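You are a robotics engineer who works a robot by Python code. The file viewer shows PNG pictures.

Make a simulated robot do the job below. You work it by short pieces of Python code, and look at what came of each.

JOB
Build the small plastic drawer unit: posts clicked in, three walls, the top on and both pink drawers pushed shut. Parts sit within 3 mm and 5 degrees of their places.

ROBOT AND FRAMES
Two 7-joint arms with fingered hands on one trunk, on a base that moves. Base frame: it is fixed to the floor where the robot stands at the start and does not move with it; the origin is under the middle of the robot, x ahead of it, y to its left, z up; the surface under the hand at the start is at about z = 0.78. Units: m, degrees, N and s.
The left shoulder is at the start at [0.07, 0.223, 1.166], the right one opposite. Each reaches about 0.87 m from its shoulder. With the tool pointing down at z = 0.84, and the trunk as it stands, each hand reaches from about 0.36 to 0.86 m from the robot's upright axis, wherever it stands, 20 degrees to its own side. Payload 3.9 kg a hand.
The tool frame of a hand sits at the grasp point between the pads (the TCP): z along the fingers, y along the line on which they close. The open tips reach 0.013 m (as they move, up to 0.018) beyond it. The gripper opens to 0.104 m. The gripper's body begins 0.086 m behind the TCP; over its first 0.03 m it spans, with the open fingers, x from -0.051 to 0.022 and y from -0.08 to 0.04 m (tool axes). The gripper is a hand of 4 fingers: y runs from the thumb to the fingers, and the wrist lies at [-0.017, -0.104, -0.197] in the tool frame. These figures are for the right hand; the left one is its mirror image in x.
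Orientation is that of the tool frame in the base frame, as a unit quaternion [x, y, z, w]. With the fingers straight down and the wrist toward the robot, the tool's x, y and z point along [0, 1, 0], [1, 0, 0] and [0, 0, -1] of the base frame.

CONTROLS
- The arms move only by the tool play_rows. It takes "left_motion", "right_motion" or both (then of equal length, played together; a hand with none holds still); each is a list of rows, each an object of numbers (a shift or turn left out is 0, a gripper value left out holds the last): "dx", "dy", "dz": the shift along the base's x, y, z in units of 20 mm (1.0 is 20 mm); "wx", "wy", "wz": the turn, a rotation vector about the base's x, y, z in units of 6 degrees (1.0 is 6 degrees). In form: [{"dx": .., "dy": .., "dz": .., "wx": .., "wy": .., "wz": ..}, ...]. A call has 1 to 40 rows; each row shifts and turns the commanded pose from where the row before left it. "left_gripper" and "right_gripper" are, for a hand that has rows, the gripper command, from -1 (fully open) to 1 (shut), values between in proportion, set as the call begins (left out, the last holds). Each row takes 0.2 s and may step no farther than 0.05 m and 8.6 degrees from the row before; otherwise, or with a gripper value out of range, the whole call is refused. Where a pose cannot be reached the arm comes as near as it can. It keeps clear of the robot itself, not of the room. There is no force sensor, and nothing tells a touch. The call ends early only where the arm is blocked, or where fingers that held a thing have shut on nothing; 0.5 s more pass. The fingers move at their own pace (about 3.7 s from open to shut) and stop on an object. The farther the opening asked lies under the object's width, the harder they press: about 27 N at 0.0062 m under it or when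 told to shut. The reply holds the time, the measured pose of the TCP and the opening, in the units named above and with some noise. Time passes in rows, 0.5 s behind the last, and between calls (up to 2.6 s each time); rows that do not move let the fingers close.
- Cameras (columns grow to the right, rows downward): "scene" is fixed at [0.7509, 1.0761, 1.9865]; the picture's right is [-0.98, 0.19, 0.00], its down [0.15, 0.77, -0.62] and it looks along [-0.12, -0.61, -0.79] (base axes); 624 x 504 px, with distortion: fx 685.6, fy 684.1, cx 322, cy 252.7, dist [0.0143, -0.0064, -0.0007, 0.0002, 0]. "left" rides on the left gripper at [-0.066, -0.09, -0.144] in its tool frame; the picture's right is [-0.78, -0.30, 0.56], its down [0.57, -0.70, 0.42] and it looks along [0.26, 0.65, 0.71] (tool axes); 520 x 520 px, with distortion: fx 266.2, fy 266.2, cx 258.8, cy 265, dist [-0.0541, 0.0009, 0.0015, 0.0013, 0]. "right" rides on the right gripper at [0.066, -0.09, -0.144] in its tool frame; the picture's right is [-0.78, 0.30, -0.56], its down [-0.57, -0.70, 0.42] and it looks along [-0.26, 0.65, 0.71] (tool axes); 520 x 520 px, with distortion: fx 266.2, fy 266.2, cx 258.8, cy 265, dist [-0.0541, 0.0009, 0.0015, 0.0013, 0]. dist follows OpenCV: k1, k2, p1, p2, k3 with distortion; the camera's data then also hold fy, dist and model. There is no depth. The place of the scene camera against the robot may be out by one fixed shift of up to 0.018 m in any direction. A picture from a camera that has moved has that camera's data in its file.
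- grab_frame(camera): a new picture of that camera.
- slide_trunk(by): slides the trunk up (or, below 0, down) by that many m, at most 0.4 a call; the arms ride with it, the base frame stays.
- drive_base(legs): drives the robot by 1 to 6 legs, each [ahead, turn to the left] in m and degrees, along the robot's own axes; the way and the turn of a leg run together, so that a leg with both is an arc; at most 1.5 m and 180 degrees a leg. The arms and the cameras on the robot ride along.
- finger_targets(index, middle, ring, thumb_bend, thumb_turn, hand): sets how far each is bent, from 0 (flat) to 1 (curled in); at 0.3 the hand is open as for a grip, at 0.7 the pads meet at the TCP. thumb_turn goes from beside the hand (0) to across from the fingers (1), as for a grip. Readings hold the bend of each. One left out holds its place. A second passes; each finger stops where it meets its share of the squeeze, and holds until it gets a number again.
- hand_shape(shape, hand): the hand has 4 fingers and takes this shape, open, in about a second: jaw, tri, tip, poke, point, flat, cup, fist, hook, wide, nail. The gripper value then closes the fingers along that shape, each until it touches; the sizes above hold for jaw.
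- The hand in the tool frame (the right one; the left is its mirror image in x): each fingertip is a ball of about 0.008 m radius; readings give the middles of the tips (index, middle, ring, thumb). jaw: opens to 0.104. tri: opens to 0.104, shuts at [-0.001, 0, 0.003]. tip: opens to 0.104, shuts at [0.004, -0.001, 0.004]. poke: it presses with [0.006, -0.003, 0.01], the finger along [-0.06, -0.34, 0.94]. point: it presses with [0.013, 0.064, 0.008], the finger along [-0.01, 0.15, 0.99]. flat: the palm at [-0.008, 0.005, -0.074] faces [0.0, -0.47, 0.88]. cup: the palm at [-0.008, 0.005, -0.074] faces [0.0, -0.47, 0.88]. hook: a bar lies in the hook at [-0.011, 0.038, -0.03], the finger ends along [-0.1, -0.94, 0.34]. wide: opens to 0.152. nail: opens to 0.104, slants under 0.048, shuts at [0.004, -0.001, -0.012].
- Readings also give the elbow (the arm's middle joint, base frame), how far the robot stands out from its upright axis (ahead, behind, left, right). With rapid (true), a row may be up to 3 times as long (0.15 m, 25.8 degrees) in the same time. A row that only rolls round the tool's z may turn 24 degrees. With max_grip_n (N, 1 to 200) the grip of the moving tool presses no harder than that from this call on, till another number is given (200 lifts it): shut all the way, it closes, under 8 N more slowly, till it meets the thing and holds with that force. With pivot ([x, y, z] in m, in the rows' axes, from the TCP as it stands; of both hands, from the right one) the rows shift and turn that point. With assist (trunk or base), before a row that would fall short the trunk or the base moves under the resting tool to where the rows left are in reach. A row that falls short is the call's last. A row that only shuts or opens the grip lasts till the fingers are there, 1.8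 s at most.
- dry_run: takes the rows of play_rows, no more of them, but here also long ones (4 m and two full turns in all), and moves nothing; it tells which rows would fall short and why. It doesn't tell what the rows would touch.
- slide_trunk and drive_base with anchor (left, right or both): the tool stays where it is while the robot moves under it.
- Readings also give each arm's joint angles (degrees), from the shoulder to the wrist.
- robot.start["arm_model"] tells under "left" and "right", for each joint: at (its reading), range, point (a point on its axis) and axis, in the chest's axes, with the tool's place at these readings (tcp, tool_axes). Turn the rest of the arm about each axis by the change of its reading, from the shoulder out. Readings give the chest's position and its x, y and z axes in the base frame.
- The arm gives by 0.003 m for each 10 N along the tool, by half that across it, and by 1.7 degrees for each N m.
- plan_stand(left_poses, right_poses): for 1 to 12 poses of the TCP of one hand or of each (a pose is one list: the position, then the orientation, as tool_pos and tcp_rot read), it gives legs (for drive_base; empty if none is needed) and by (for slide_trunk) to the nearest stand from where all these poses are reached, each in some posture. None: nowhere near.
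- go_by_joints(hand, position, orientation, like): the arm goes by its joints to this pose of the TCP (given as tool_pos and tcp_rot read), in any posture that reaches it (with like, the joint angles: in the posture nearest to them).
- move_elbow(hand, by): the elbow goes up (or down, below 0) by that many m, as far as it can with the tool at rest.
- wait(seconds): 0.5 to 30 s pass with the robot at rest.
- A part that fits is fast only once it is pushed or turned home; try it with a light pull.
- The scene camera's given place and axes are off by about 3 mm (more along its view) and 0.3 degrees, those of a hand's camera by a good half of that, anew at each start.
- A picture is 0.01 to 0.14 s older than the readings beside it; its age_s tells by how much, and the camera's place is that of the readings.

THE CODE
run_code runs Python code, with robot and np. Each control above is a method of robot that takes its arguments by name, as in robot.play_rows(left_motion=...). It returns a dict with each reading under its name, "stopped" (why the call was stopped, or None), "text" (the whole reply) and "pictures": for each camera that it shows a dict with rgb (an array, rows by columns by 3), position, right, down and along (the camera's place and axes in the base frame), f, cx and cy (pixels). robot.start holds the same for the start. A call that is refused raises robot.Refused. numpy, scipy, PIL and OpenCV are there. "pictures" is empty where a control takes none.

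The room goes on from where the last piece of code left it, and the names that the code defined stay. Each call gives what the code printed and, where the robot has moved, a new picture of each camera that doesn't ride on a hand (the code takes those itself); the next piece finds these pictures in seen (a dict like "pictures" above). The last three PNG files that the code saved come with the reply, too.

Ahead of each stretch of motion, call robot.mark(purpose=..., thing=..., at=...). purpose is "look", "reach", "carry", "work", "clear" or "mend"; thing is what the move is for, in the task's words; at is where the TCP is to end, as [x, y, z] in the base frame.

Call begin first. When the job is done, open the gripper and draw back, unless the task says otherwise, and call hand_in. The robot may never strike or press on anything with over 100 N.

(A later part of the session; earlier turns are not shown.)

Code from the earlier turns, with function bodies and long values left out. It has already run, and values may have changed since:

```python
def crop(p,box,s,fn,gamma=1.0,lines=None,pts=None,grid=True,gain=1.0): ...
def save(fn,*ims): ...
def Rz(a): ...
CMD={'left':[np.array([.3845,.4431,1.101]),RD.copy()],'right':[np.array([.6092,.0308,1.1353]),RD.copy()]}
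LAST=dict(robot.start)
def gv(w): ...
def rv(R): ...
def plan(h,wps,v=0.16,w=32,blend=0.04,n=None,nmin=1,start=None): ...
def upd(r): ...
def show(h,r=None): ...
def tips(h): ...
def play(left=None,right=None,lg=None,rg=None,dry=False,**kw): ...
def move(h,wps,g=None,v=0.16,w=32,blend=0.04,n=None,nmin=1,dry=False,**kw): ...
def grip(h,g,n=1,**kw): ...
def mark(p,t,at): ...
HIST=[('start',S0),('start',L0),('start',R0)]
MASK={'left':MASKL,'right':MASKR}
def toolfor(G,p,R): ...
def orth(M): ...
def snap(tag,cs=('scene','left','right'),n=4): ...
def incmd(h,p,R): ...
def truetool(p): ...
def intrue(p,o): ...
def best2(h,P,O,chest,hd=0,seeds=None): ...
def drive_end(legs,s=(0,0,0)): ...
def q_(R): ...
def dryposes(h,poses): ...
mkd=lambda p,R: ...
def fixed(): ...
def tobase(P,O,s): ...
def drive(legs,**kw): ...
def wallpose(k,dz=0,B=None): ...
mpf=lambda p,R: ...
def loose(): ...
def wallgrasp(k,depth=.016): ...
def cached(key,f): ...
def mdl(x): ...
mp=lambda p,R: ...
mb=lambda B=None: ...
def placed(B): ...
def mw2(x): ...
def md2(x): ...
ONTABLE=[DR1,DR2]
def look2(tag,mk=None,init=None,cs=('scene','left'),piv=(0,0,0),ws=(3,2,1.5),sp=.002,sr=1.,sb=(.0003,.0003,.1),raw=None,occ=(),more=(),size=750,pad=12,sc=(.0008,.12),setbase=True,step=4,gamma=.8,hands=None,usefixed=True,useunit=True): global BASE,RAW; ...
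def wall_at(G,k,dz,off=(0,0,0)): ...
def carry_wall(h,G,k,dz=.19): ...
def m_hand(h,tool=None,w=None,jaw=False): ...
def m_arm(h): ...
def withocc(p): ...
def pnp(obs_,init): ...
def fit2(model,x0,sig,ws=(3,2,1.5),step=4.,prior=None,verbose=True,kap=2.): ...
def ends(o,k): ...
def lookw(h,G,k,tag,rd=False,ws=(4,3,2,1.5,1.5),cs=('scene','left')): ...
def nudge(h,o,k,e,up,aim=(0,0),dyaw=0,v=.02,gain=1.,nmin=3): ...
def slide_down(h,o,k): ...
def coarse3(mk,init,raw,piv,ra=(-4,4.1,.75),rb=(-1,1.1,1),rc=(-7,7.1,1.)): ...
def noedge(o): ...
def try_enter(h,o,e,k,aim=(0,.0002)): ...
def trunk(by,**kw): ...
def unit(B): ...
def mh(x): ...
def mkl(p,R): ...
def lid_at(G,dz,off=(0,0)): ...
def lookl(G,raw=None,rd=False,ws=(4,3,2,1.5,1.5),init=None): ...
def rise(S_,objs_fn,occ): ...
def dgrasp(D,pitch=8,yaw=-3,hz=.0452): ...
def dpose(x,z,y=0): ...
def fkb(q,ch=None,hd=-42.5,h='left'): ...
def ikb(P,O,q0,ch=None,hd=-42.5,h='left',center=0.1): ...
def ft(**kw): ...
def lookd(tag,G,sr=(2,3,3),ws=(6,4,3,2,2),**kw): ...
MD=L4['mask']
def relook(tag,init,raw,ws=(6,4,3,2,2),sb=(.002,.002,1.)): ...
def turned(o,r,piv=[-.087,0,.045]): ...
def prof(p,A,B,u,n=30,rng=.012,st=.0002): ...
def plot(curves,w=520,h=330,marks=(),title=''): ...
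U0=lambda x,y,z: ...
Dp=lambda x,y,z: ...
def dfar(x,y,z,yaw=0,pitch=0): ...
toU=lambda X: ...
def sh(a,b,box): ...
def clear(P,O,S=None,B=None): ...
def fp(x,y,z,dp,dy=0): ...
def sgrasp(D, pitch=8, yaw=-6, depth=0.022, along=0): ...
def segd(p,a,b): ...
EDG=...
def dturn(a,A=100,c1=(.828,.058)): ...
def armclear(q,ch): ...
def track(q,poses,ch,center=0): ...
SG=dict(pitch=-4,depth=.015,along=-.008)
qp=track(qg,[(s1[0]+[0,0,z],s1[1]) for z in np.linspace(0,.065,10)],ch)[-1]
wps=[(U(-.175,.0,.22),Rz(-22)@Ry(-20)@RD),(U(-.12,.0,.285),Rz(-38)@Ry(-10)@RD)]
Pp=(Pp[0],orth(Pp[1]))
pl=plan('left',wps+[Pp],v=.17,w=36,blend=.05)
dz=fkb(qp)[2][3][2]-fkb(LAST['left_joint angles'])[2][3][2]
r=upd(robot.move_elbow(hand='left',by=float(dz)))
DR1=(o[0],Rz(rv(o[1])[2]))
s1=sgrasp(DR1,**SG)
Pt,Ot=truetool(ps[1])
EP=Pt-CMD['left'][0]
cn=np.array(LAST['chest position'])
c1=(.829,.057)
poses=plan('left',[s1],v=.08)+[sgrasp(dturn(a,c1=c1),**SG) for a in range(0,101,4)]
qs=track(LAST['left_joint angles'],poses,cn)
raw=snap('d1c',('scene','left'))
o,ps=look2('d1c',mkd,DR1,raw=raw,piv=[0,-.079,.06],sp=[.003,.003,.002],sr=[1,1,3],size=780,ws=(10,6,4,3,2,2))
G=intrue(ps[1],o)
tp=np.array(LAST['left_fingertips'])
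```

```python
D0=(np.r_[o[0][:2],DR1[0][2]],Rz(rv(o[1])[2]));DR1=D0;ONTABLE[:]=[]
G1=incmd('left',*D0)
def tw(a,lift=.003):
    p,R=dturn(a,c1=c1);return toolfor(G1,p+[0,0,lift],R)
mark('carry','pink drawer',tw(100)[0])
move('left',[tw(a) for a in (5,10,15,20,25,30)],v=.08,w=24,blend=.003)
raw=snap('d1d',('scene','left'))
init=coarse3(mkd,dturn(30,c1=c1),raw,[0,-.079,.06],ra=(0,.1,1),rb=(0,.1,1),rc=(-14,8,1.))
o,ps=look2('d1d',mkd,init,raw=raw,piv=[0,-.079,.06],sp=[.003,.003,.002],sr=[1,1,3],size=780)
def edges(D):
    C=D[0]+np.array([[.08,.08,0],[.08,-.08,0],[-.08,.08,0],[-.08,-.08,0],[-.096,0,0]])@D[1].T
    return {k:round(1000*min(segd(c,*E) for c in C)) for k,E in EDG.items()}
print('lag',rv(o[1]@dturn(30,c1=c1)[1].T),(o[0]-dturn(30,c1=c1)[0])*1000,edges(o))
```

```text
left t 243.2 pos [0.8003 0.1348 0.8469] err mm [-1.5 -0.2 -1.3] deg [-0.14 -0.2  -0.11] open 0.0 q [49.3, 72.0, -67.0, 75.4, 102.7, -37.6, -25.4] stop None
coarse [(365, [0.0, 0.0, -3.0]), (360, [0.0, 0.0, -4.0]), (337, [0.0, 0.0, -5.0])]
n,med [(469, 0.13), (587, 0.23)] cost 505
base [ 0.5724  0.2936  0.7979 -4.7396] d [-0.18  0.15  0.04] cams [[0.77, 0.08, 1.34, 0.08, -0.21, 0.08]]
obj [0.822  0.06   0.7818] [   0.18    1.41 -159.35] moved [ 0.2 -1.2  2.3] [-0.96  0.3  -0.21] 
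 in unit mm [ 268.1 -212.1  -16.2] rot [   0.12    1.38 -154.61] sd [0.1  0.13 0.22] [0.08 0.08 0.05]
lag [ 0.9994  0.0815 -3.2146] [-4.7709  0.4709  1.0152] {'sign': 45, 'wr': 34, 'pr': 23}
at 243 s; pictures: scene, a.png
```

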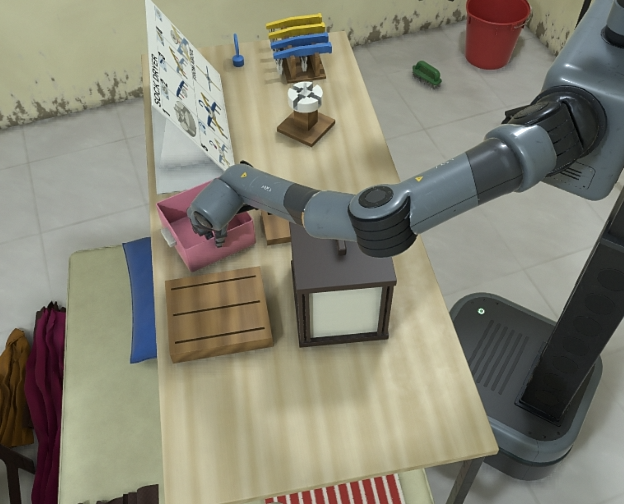

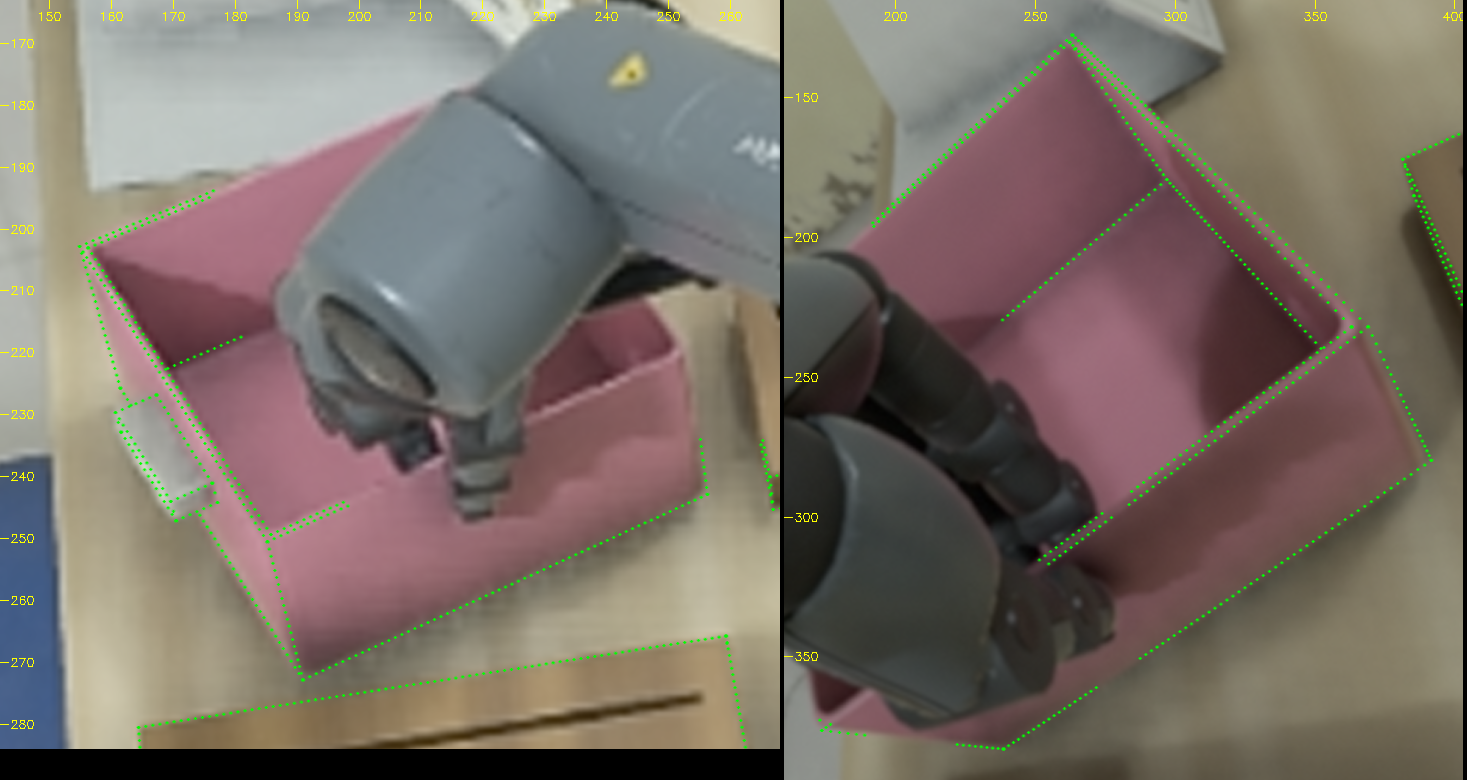

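```python
c1=(.831,.058)
wps=[tw(a) for a in range(35,96,5)]+[tw(99,.002),tw(103,.001)]
pl=plan('left',wps,v=.08,w=26,blend=.003);qs=track(LAST['left_joint angles'],pl,np.array(LAST['chest position']))
print(min(armclear(q,cn) for q in qs),min(min(v for k_,v in clear(*p_).items() if k_!='table') for p_ in pl),qs[-1].round())
assert min(armclear(q,cn) for q in qs)>20
play(left=pl)
grip('left',gv(.04));tips('left')
raw=snap('d1e',('scene','left'));raw[1]['mask']=MD
init=coarse3(mkd,dturn(103,c1=c1),raw,[0,-.079,.06],ra=(0,.1,1),rb=(0,.1,1),rc=(-14,8,1.))
o,ps=look2('d1e',mkd,init,raw=raw,piv=[0,0,0],sp=[.004,.004,.0003],sr=[.05,.05,3],size=780,ws=(10,6,4,3,2,2));print(edges(o));G=intrue(ps[1],o)
```

```text
30 22 [ 50.  60. -72.  89.  40. -68.  97.]
left t 247.1 pos [0.7518 0.0556 0.8459] err mm [ 0.3 -0.5 -0.3] deg [-0.04  0.3  -0.08] open 0.0 q [50.8, 60.1, -72.1, 88.2, 40.2, -67.8, 97.0] stop None
left t 248.7 pos [0.752  0.0554 0.8459] err mm [ 0.5 -0.7 -0.3] deg [-0.04  0.3  -0.08] open 0.0403 q [50.8, 60.0, -72.1, 88.1, 40.3, -67.8, 96.9] stop None
left tips [[-0.0087, 0.027, 0.0038], [0.0107, 0.0269, 0.0033], [0.03, -0.0079, -0.0547], [0.0017, -0.0287, 0.0021]] bend [0.55, 0.55, 0.95, 0.54, 1.0]
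coarse [(373, [0.0, 0.0, -4.0]), (366, [0.0, 0.0, -3.0]), (353, [0.0, 0.0, -5.0])]
n,med [(575, 0.13), (465, 0.2)] cost 443
base [ 0.5725  0.2936  0.7979 -4.8302] d [ 0.13  0.08 -0.09] cams [[0.52, -1.45, 1.58, -0.21, 0.03, -0.01]]
obj [0.8294 0.0527 0.7804] [ -0.05  -0.09 -86.94] moved [-0.3 -2.  -0.4] [ 0.02 -0.09  0.2 ] 
 in unit mm [ 276.3 -218.5  -17.5] rot [ -0.04  -0.09 -82.11] sd [0.1  0.15 0.16] [0.04 0.04 0.05]
{'sign': 57, 'wr': 49, 'pr': 51}
tool err mm [ 1.5 -1.  -1. ] [-0.02  0.4   0.06]
at 249 s; pictures: scene, a.png
```

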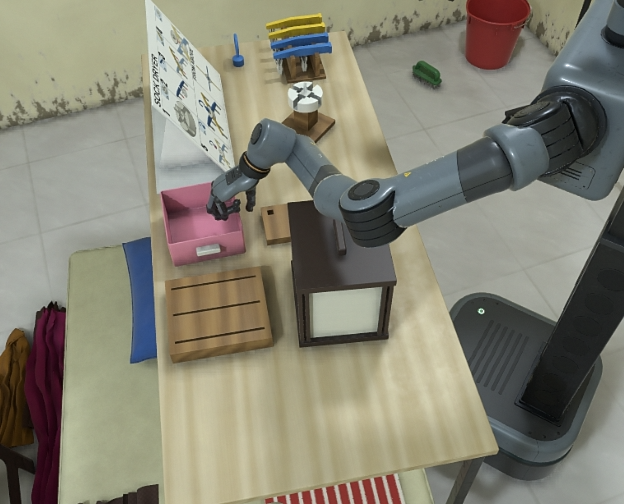

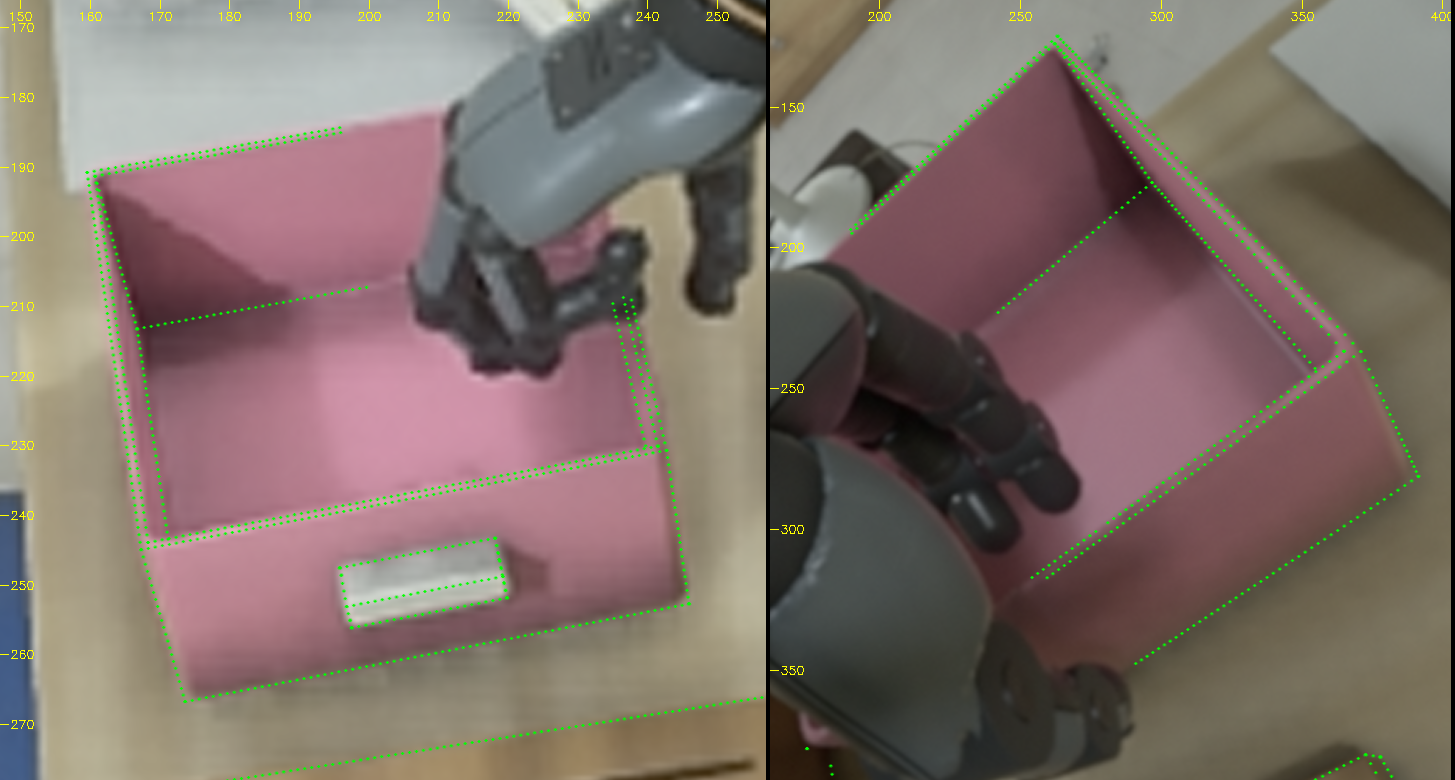

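```python
DR1=(np.r_[o[0][:2],.7806],Rz(rv(o[1])[2]));ONTABLE[:]=[DR1];g1=dgrasp(DR1,yaw=-4)
P,O=CMD['left']
pl=plan('left',[P+[0,0,.035],(P+[.012,.014,.06],Rz(-12)@O),(g1[0]+[0,0,.07],g1[1])],v=.13,w=38,blend=.02)
qs=track(LAST['left_joint angles'],pl+[g1],cn)
print(min(armclear(q,cn) for q in qs),min(min(v for k_,v in clear(*p_).items() if k_!='table') for p_ in pl),qs[-1].round())
assert min(armclear(q,cn) for q in qs)>25
r=play(left=pl+[g1],dry=True);assert 'every row is in reach' in r['text']
mark('reach','pink drawer',g1[0])
play(left=pl)
ft(ring=0.59)
raw=snap('d1f',('scene','left'));raw[1]['mask']=MD
o,ps=look2('d1f',mkd,DR1,raw=raw,piv=[0,0,0],sp=[.004,.004,.0002],sr=[.02,.02,2],size=780);G=intrue(ps[1],o)
```

```text
45 59 [ 47.  58. -51.  42. 126. -57. -78.]
17 every row is in reach
left fingertips at the last pose, as now bent (base frame): [[0.815, 0.111, 0.829], [0.835, 0.111, 0.83], [0.855, 0.152, 0.883], [0.826, 0.166, 0.823]]
left t 252.4 pos [0.8255 0.1389 0.8987] err mm [ 1.2  0.3 -1.7] deg [0.32 0.06 0.13] open 0.0409 q [48.0, 67.3, -50.4, 56.7, 124.7, -57.1, -67.6] stop None
left tips [[-0.0087, 0.027, 0.0038], [0.0107, 0.0269, 0.0033], [0.0297, 0.0039, -0.0276], [0.0017, -0.0287, 0.0021]] bend [0.55, 0.55, 0.79, 0.53, 1.0]
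open 0.0423 fingers None
n,med [(415, 0.13), (495, 0.24)] cost 453
base [ 0.5724  0.2936  0.7979 -4.7531] d [-0.1  -0.    0.08] cams [[1.65, -0.16, 2.43, -0.04, -0.07, -0.27]]
obj [0.8288 0.0535 0.7808] [ -0.01  -0.01 -86.68] moved [-0.9 -0.6  0.2] [-0.   -0.01  0.25] 
 in unit mm [ 275.4 -218.   -17.2] rot [ -0.01  -0.01 -81.93] sd [0.14 0.11 0.17] [0.02 0.02 0.07]
tool err mm [-0.1 -1.6 -3.5] [0.11 0.13 0.29]
at 254 s; pictures: scene, a.png
```

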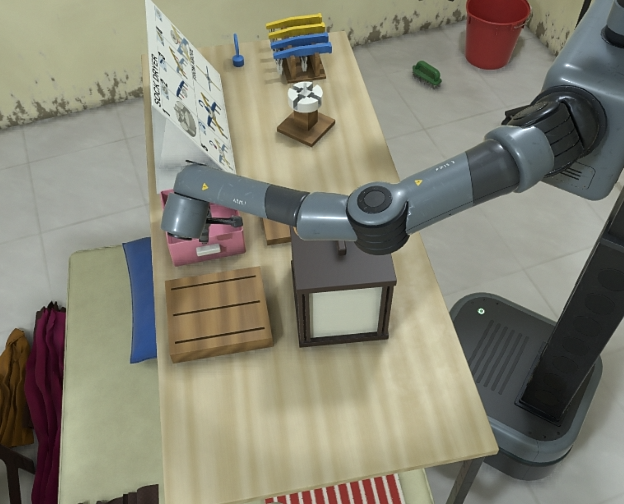

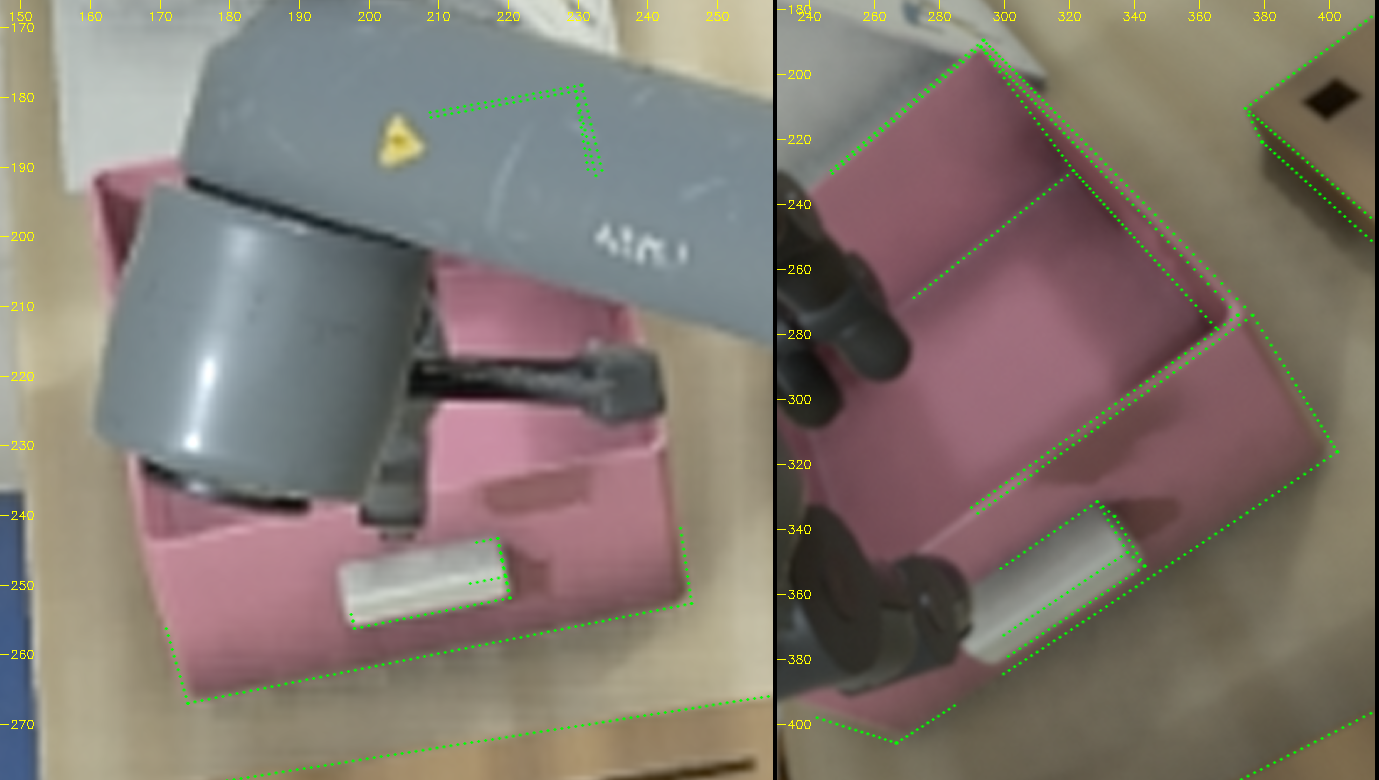

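```python
g1=dgrasp((0.5*(DR1[0]+o[0]),DR1[1]),yaw=-4);T=g1[0]+[0,.001,.0024]
move('left',[(T+[0,0,.035],g1[1]),(T,g1[1])],v=.09,blend=.015);tips('left')
raw=snap('d1g',('scene','left'));raw[1]['mask']=MD
o,ps=look2('d1g',mkd,DR1,raw=raw,piv=[0,0,0],sp=[.001,.001,.0002],sr=[.02,.02,.3],size=780)
G=intrue(ps[1],o);tp=np.array(LAST['left_fingertips']);print('tips in drawer frame',((tp-G[0])@G[1]*1000).round(1))
lb=[p for t,p in HIST if t=='d2b' and p['name']=='left'][0]
save('b.png',crop(lb,(220,250,340,390),6,None,gamma=.7),crop(raw[1],(220,250,340,390),6,None,gamma=.7))
```

```text
left t 255.4 pos [0.8243 0.1363 0.8459] err mm [ 0.3 -3.7 13. ] deg [-0.62 -1.55  0.01] open 0.0418 q [46.0, 59.2, -47.6, 46.5, 123.1, -56.3, -75.8] stop None
left tips [[-0.0087, 0.027, 0.0038], [0.0107, 0.0269, 0.0033], [0.0311, 0.0092, -0.0165], [-0.0005, -0.0289, 0.0032]] bend [0.55, 0.55, 0.74, 0.56, 1.0]
n,med [(429, 0.13), (465, 0.4)] cost 506
base [ 0.5724  0.2936  0.7979 -4.7421] d [-0.   -0.03  0.01] cams [[-0.14, 0.33, 0.42, -0.05, -0.02, -0.04]]
obj [0.8295 0.0524 0.7806] [ -0.01  -0.01 -87.4 ] moved [ 0.3  0.1 -0. ] [ 0.   -0.01 -0.46] 
 in unit mm [ 276.2 -219.1  -17.4] rot [ -0.01  -0.01 -82.66] sd [0.16 0.1  0.15] [0.02 0.02 0.07]
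tool err mm [ 1.2 -3.9 12.6] [-0.52 -1.55  0.09]
tips in drawer frame [[ -57.1  -10.9   65. ]
 [ -56.2    8.5   66. ]
 [ -75.4   29.6   83.5]
 [-111.9    0.8   57.6]]
at 255 s; pictures: scene, a.png, b.png
```

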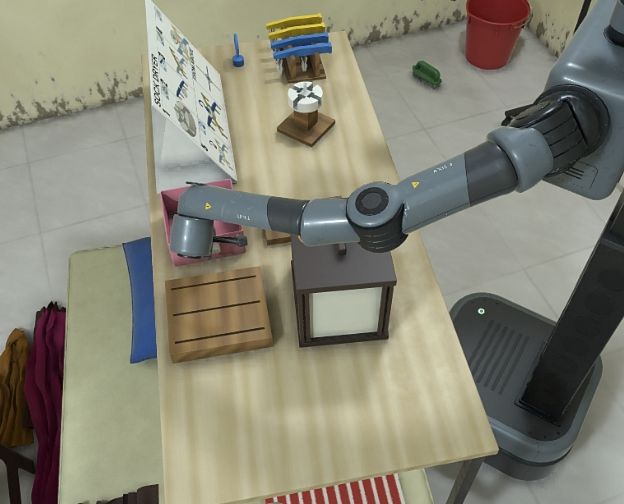

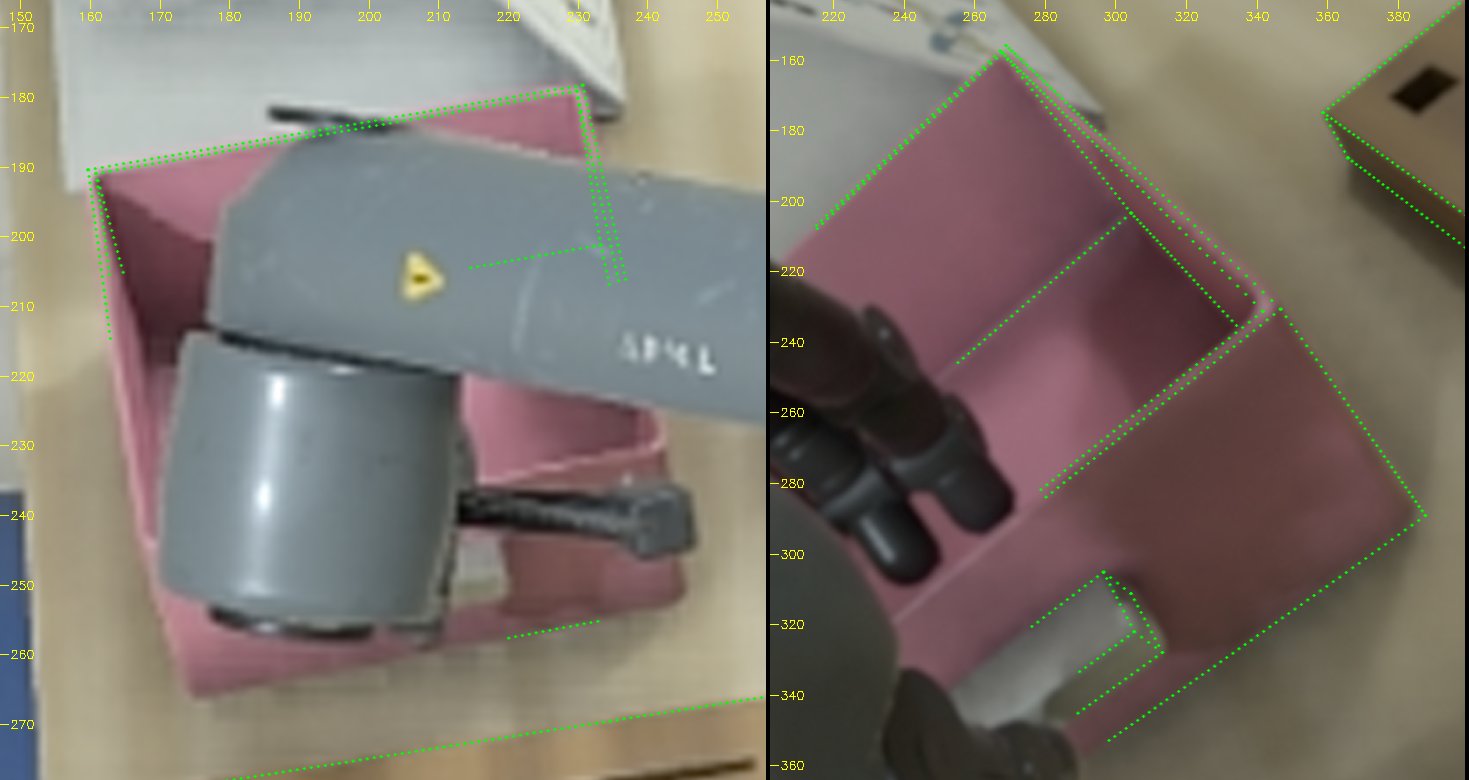

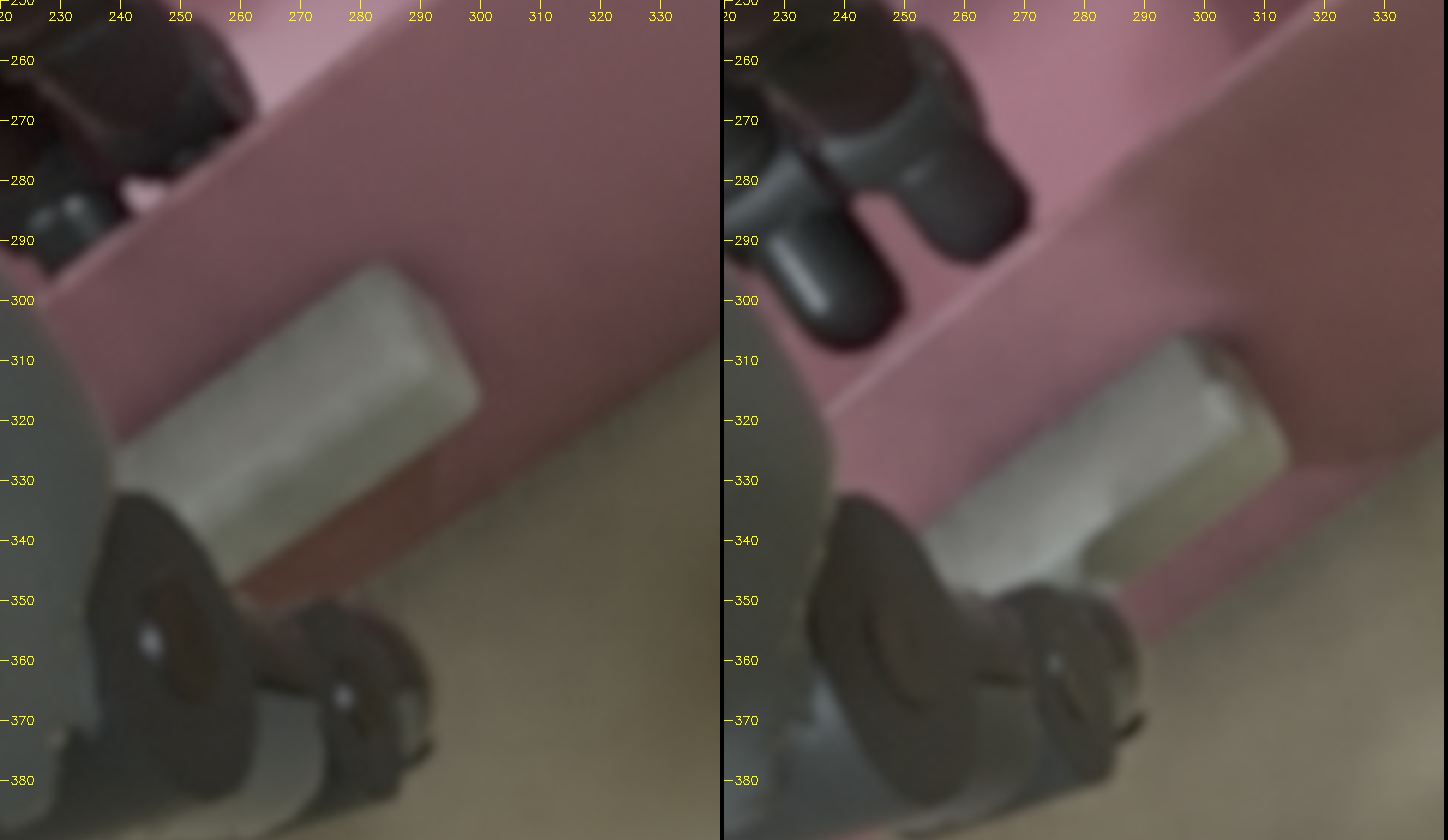

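```python
mark('mend','pink drawer',T+[0,0,.036])
move('left',[(T+[0,0,.036],g1[1])],v=.09);tips('left')
ft(ring=0.57,thumb_bend=0.53)
raw=snap('d1h',('scene','left'));raw[1]['mask']=MD
o,ps=look2('d1h',mkd,DR1,raw=raw,piv=[0,0,0],sp=[.003,.003,.0002],sr=[.02,.02,2],size=780)
G=intrue(ps[1],o);tp=np.array(LAST['left_fingertips']);print('tips in drawer frame',((tp-G[0])@G[1]*1000).round(1))
```

```text
left t 256.9 pos [0.8251 0.1414 0.869 ] err mm [1.1 1.4 0.1] deg [0.09 0.06 0.13] open 0.0418 q [47.0, 63.8, -50.1, 52.0, 124.7, -56.8, -71.3] stop None
left tips [[-0.0087, 0.027, 0.0038], [0.0107, 0.0269, 0.0033], [0.0306, 0.0137, -0.0066], [0.0, -0.028, 0.0018]] bend [0.55, 0.55, 0.7, 0.56, 1.0]
left tips [[-0.0087, 0.027, 0.0038], [0.0107, 0.0269, 0.0033], [0.0321, 0.0262, 0.0005], [0.0009, -0.0304, 0.0011]] bend [0.55, 0.55, 0.56, 0.54, 1.0]
open 0.0438 fingers None
n,med [(400, 0.13), (465, 0.36)] cost 469
base [ 0.5724  0.2936  0.7979 -4.7387] d [ 0.01 -0.03  0.  ] cams [[-0.31, -0.5, 1.27, -0.14, -0.03, -0.06]]
obj [0.83   0.0569 0.7807] [ -0.01  -0.   -86.45] moved [-4.2  0.8  0.1] [-0.01 -0.01  0.48] 
 in unit mm [ 276.3 -214.6  -17.2] rot [ -0.01  -0.   -81.71] sd [0.17 0.11 0.17] [0.02 0.02 0.08]
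tool err mm [ 0.9 -0.1 -0.3] [0.18 0.04 0.22]
tips in drawer frame [[ -56.6  -10.7   87.8]
 [ -55.4    8.7   88.3]
 [ -54.9   30.1   91. ]
 [-113.     3.2   82.7]]
at 258 s; pictures: scene, a.png
```

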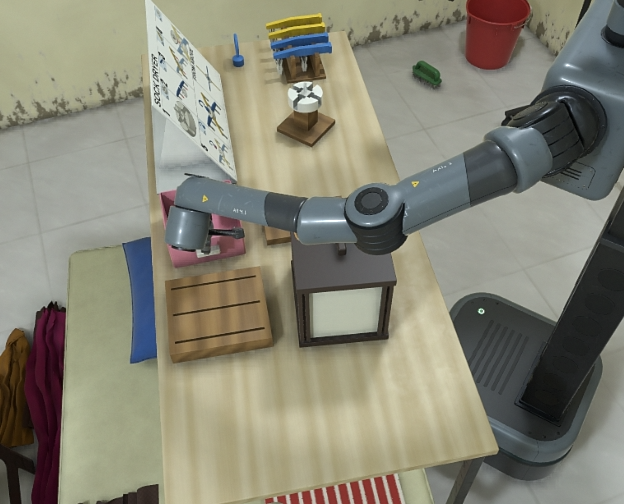

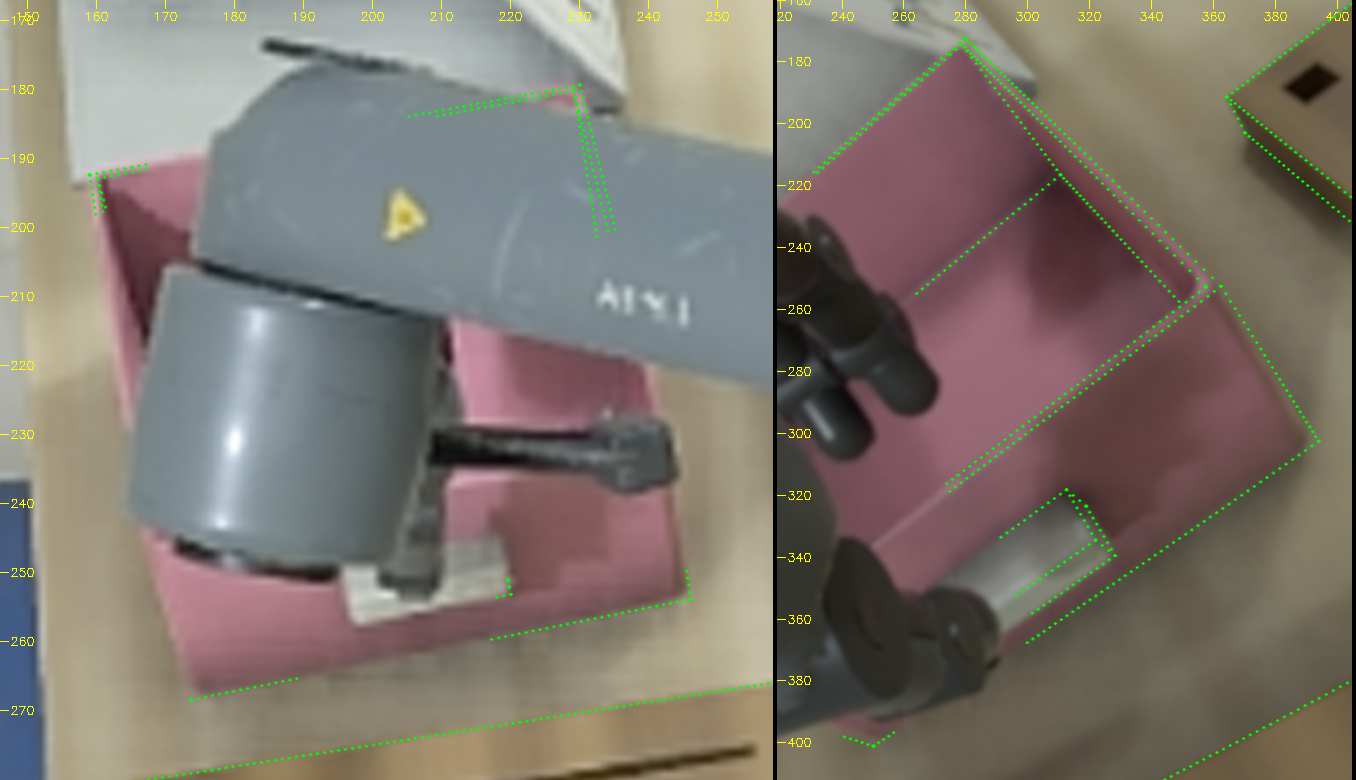

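```python
DR1=(np.r_[o[0][:2],.7806],Rz(rv(o[1])[2]));ONTABLE[:]=[DR1]
T=CMD['left'][0]+DR1[1]@[-.002,0,-.0378]
mark('reach','pink drawer',T)
move('left',[T],v=.06);tips('left')
raw=snap('d1i',('scene','left'));raw[1]['mask']=MD
o,ps=look2('d1i',mkd,DR1,raw=raw,piv=[0,0,0],sp=[.001,.001,.0002],sr=[.02,.02,.3],size=780)
G=intrue(ps[1],o);tp=np.array(LAST['left_fingertips']);print('tips in drawer frame',((tp-G[0])@G[1]*1000).round(1))
save('b.png',crop(lb,(220,250,340,390),6,None,gamma=.7),crop(raw[1],(220,250,340,390),6,None,gamma=.7))
```

```text
left t 259.6 pos [0.8225 0.1414 0.8291] err mm [-1.4 -0.6 -2. ] deg [0.09 0.06 0.13] open 0.0438 q [46.3, 57.4, -48.2, 43.0, 123.5, -57.7, -77.0] stop None
left tips [[-0.0087, 0.027, 0.0038], [0.0107, 0.0269, 0.0033], [0.0321, 0.0262, 0.0005], [0.0009, -0.0304, 0.0011]] bend [0.55, 0.55, 0.56, 0.54, 1.0]
n,med [(419, 0.13), (476, 0.28)] cost 496
base [ 0.5724  0.2936  0.7979 -4.7431] d [-0. -0. -0.] cams [[-0.38, 0.88, 1.63, -0.06, 0.1, -0.1]]
obj [0.8308 0.0563 0.7806] [ -0.01  -0.01 -86.95] moved [0.7 0.8 0. ] [ 0.   -0.01 -0.5 ] 
 in unit mm [ 277.1 -215.1  -17.3] rot [ -0.01  -0.01 -82.21] sd [0.18 0.09 0.15] [0.02 0.02 0.06]
tool err mm [ 0.4 -0.6 -2.7] [0.17 0.19 0.12]
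tips in drawer frame [[ -58.7  -12.5   47.8]
 [ -57.6    6.9   48.2]
 [ -57.2   28.3   50.8]
 [-115.2    0.9   42.6]]
at 260 s; pictures: scene, a.png, b.png
```

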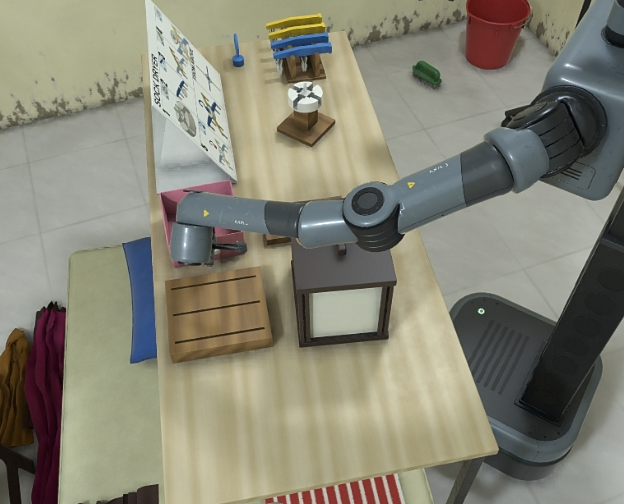

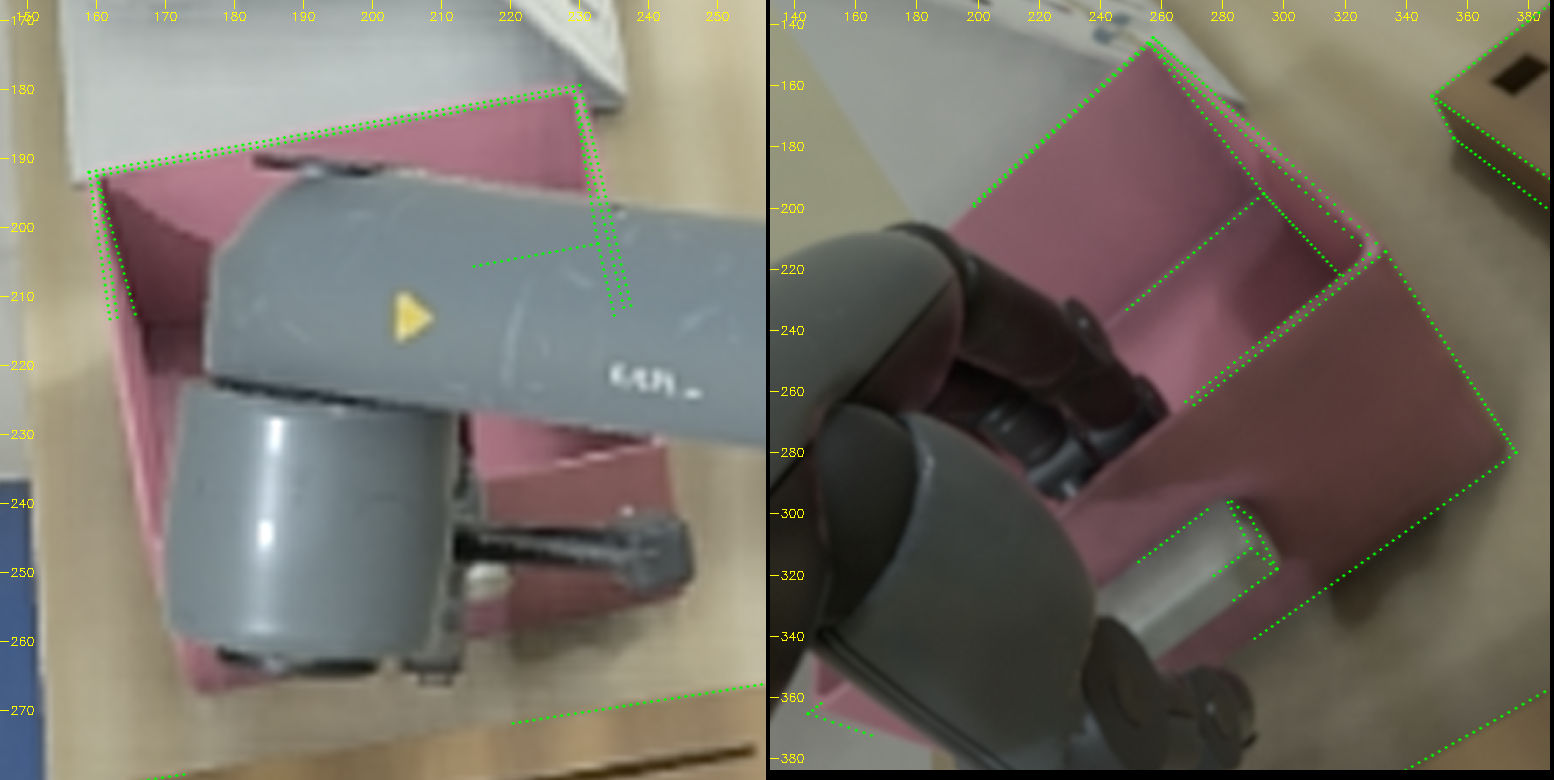

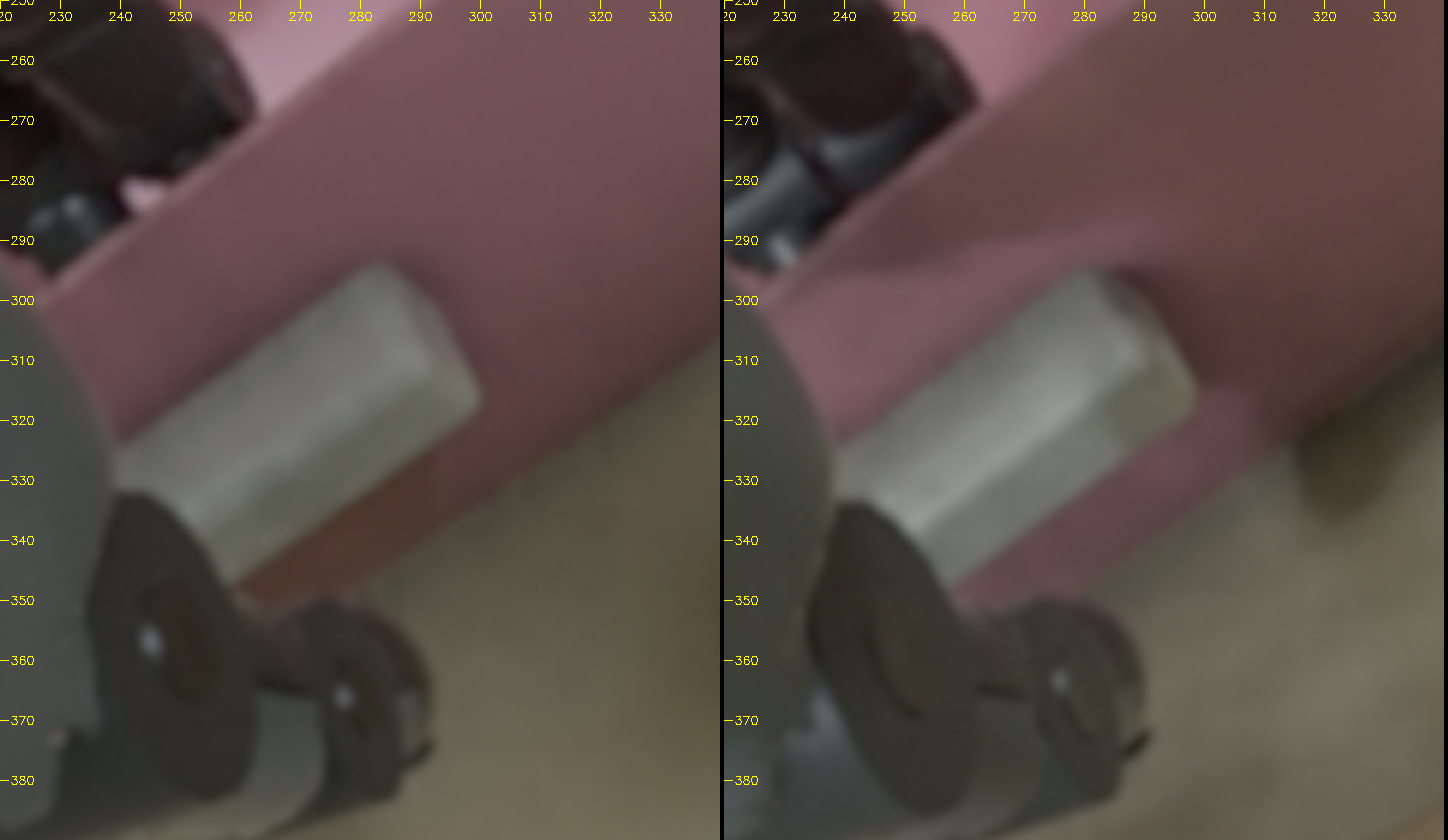

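```python
ft(index=0.72,middle=0.72,thumb_bend=0.69)
raw=snap('d1j',('scene','left'));raw[1]['mask']=MD
o,ps=look2('d1j',mkd,DR1,raw=raw,piv=[-.087,0,.045],sp=[.003,.003,.002],sr=[1,1,2],size=780)
G=intrue(ps[1],o);tp=np.array(LAST['left_fingertips']);print('tips in drawer frame',((tp-G[0])@G[1]*1000).round(1))
G1=G
# plan of the carry
cw=np.array(LAST['chest position']);cb=cw+Rz(-42.3)@[-.245,0,0]
for dz in (.19,.22,.25):
    for k,D in (('pre',dpose(-.19,.091)),('side',dpose(-.2,.095,-.22)),('ins',dpose(-.05,.089))):
        P,O=toolfor(G1,*D);m,q=best2('left',P,O,cb+[0,0,dz],-42.3);W=P+O@[.017,-.104,-.197];print(dz,k,P.round(3),round(m),q.round(),np.linalg.norm(W-fkb(q,cb+[0,0,dz])[2][1]).round(3))
```

```text
left tips [[-0.0073, 0.0153, 0.0042], [0.0108, 0.0147, 0.0055], [0.0321, 0.0262, 0.0005], [-0.0031, -0.0152, 0.005]] bend [0.62, 0.64, 0.56, 0.69, 1.0]
open 0.0163 fingers None
n,med [(423, 0.13), (470, 0.26)] cost 496
base [ 0.5724  0.2936  0.7979 -4.7406] d [-0.02 -0.02  0.  ] cams [[-0.24, 0.33, 0.8, -0.04, 0.02, -0.05]]
obj [0.8314 0.0524 0.7807] [ -0.09  -0.19 -86.05] moved [ 4.4  0.4 -0.2] [ 0.06 -0.18  0.4 ] 
 in unit mm [ 278.  -218.9  -17.2] rot [ -0.08  -0.19 -81.31] sd [0.23 0.15 0.27] [0.12 0.08 0.07]
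tool err mm [ 0.8 -0.6 -1. ] [0.17 0.05 0.08]
tips in drawer frame [[ -74.    -9.1   47.5]
 [ -72.9    9.    46.1]
 [ -60.4   29.3   52.6]
 [-103.6   -2.4   42.7]]
0.19 pre [0.294 0.316 0.939] 27 [-11.  44. -53. 117. -30. -78. 100.] 0.361
0.19 side [0.266 0.098 0.943] 25 [ 21.  15. -64.  86. -19. -90. 101.] 0.492
0.19 ins [0.434 0.305 0.937] 39 [ -0.  48. -43. 105. -14. -66.  93.] 0.426
0.22 pre [0.294 0.316 0.939] 33 [-12.  41. -53. 111. -32. -74. 101.] 0.386
0.22 side [0.266 0.098 0.943] 30 [ 20.  13. -64.  80. -21. -85. 103.] 0.51
0.22 ins [0.434 0.305 0.937] 45 [ -1.  44. -44.  99. -17. -63.  94.] 0.447
0.25 pre [0.294 0.316 0.939] 39 [-12.  38. -52. 105. -35. -70. 103.] 0.412
0.25 side [0.266 0.098 0.943] 34 [ 20.  11. -65.  74. -22. -81. 106.] 0.53
0.25 ins [0.434 0.305 0.937] 52 [ -1.  40. -43.  92. -20. -59.  95.] 0.47
at 261 s; pictures: scene, a.png
```

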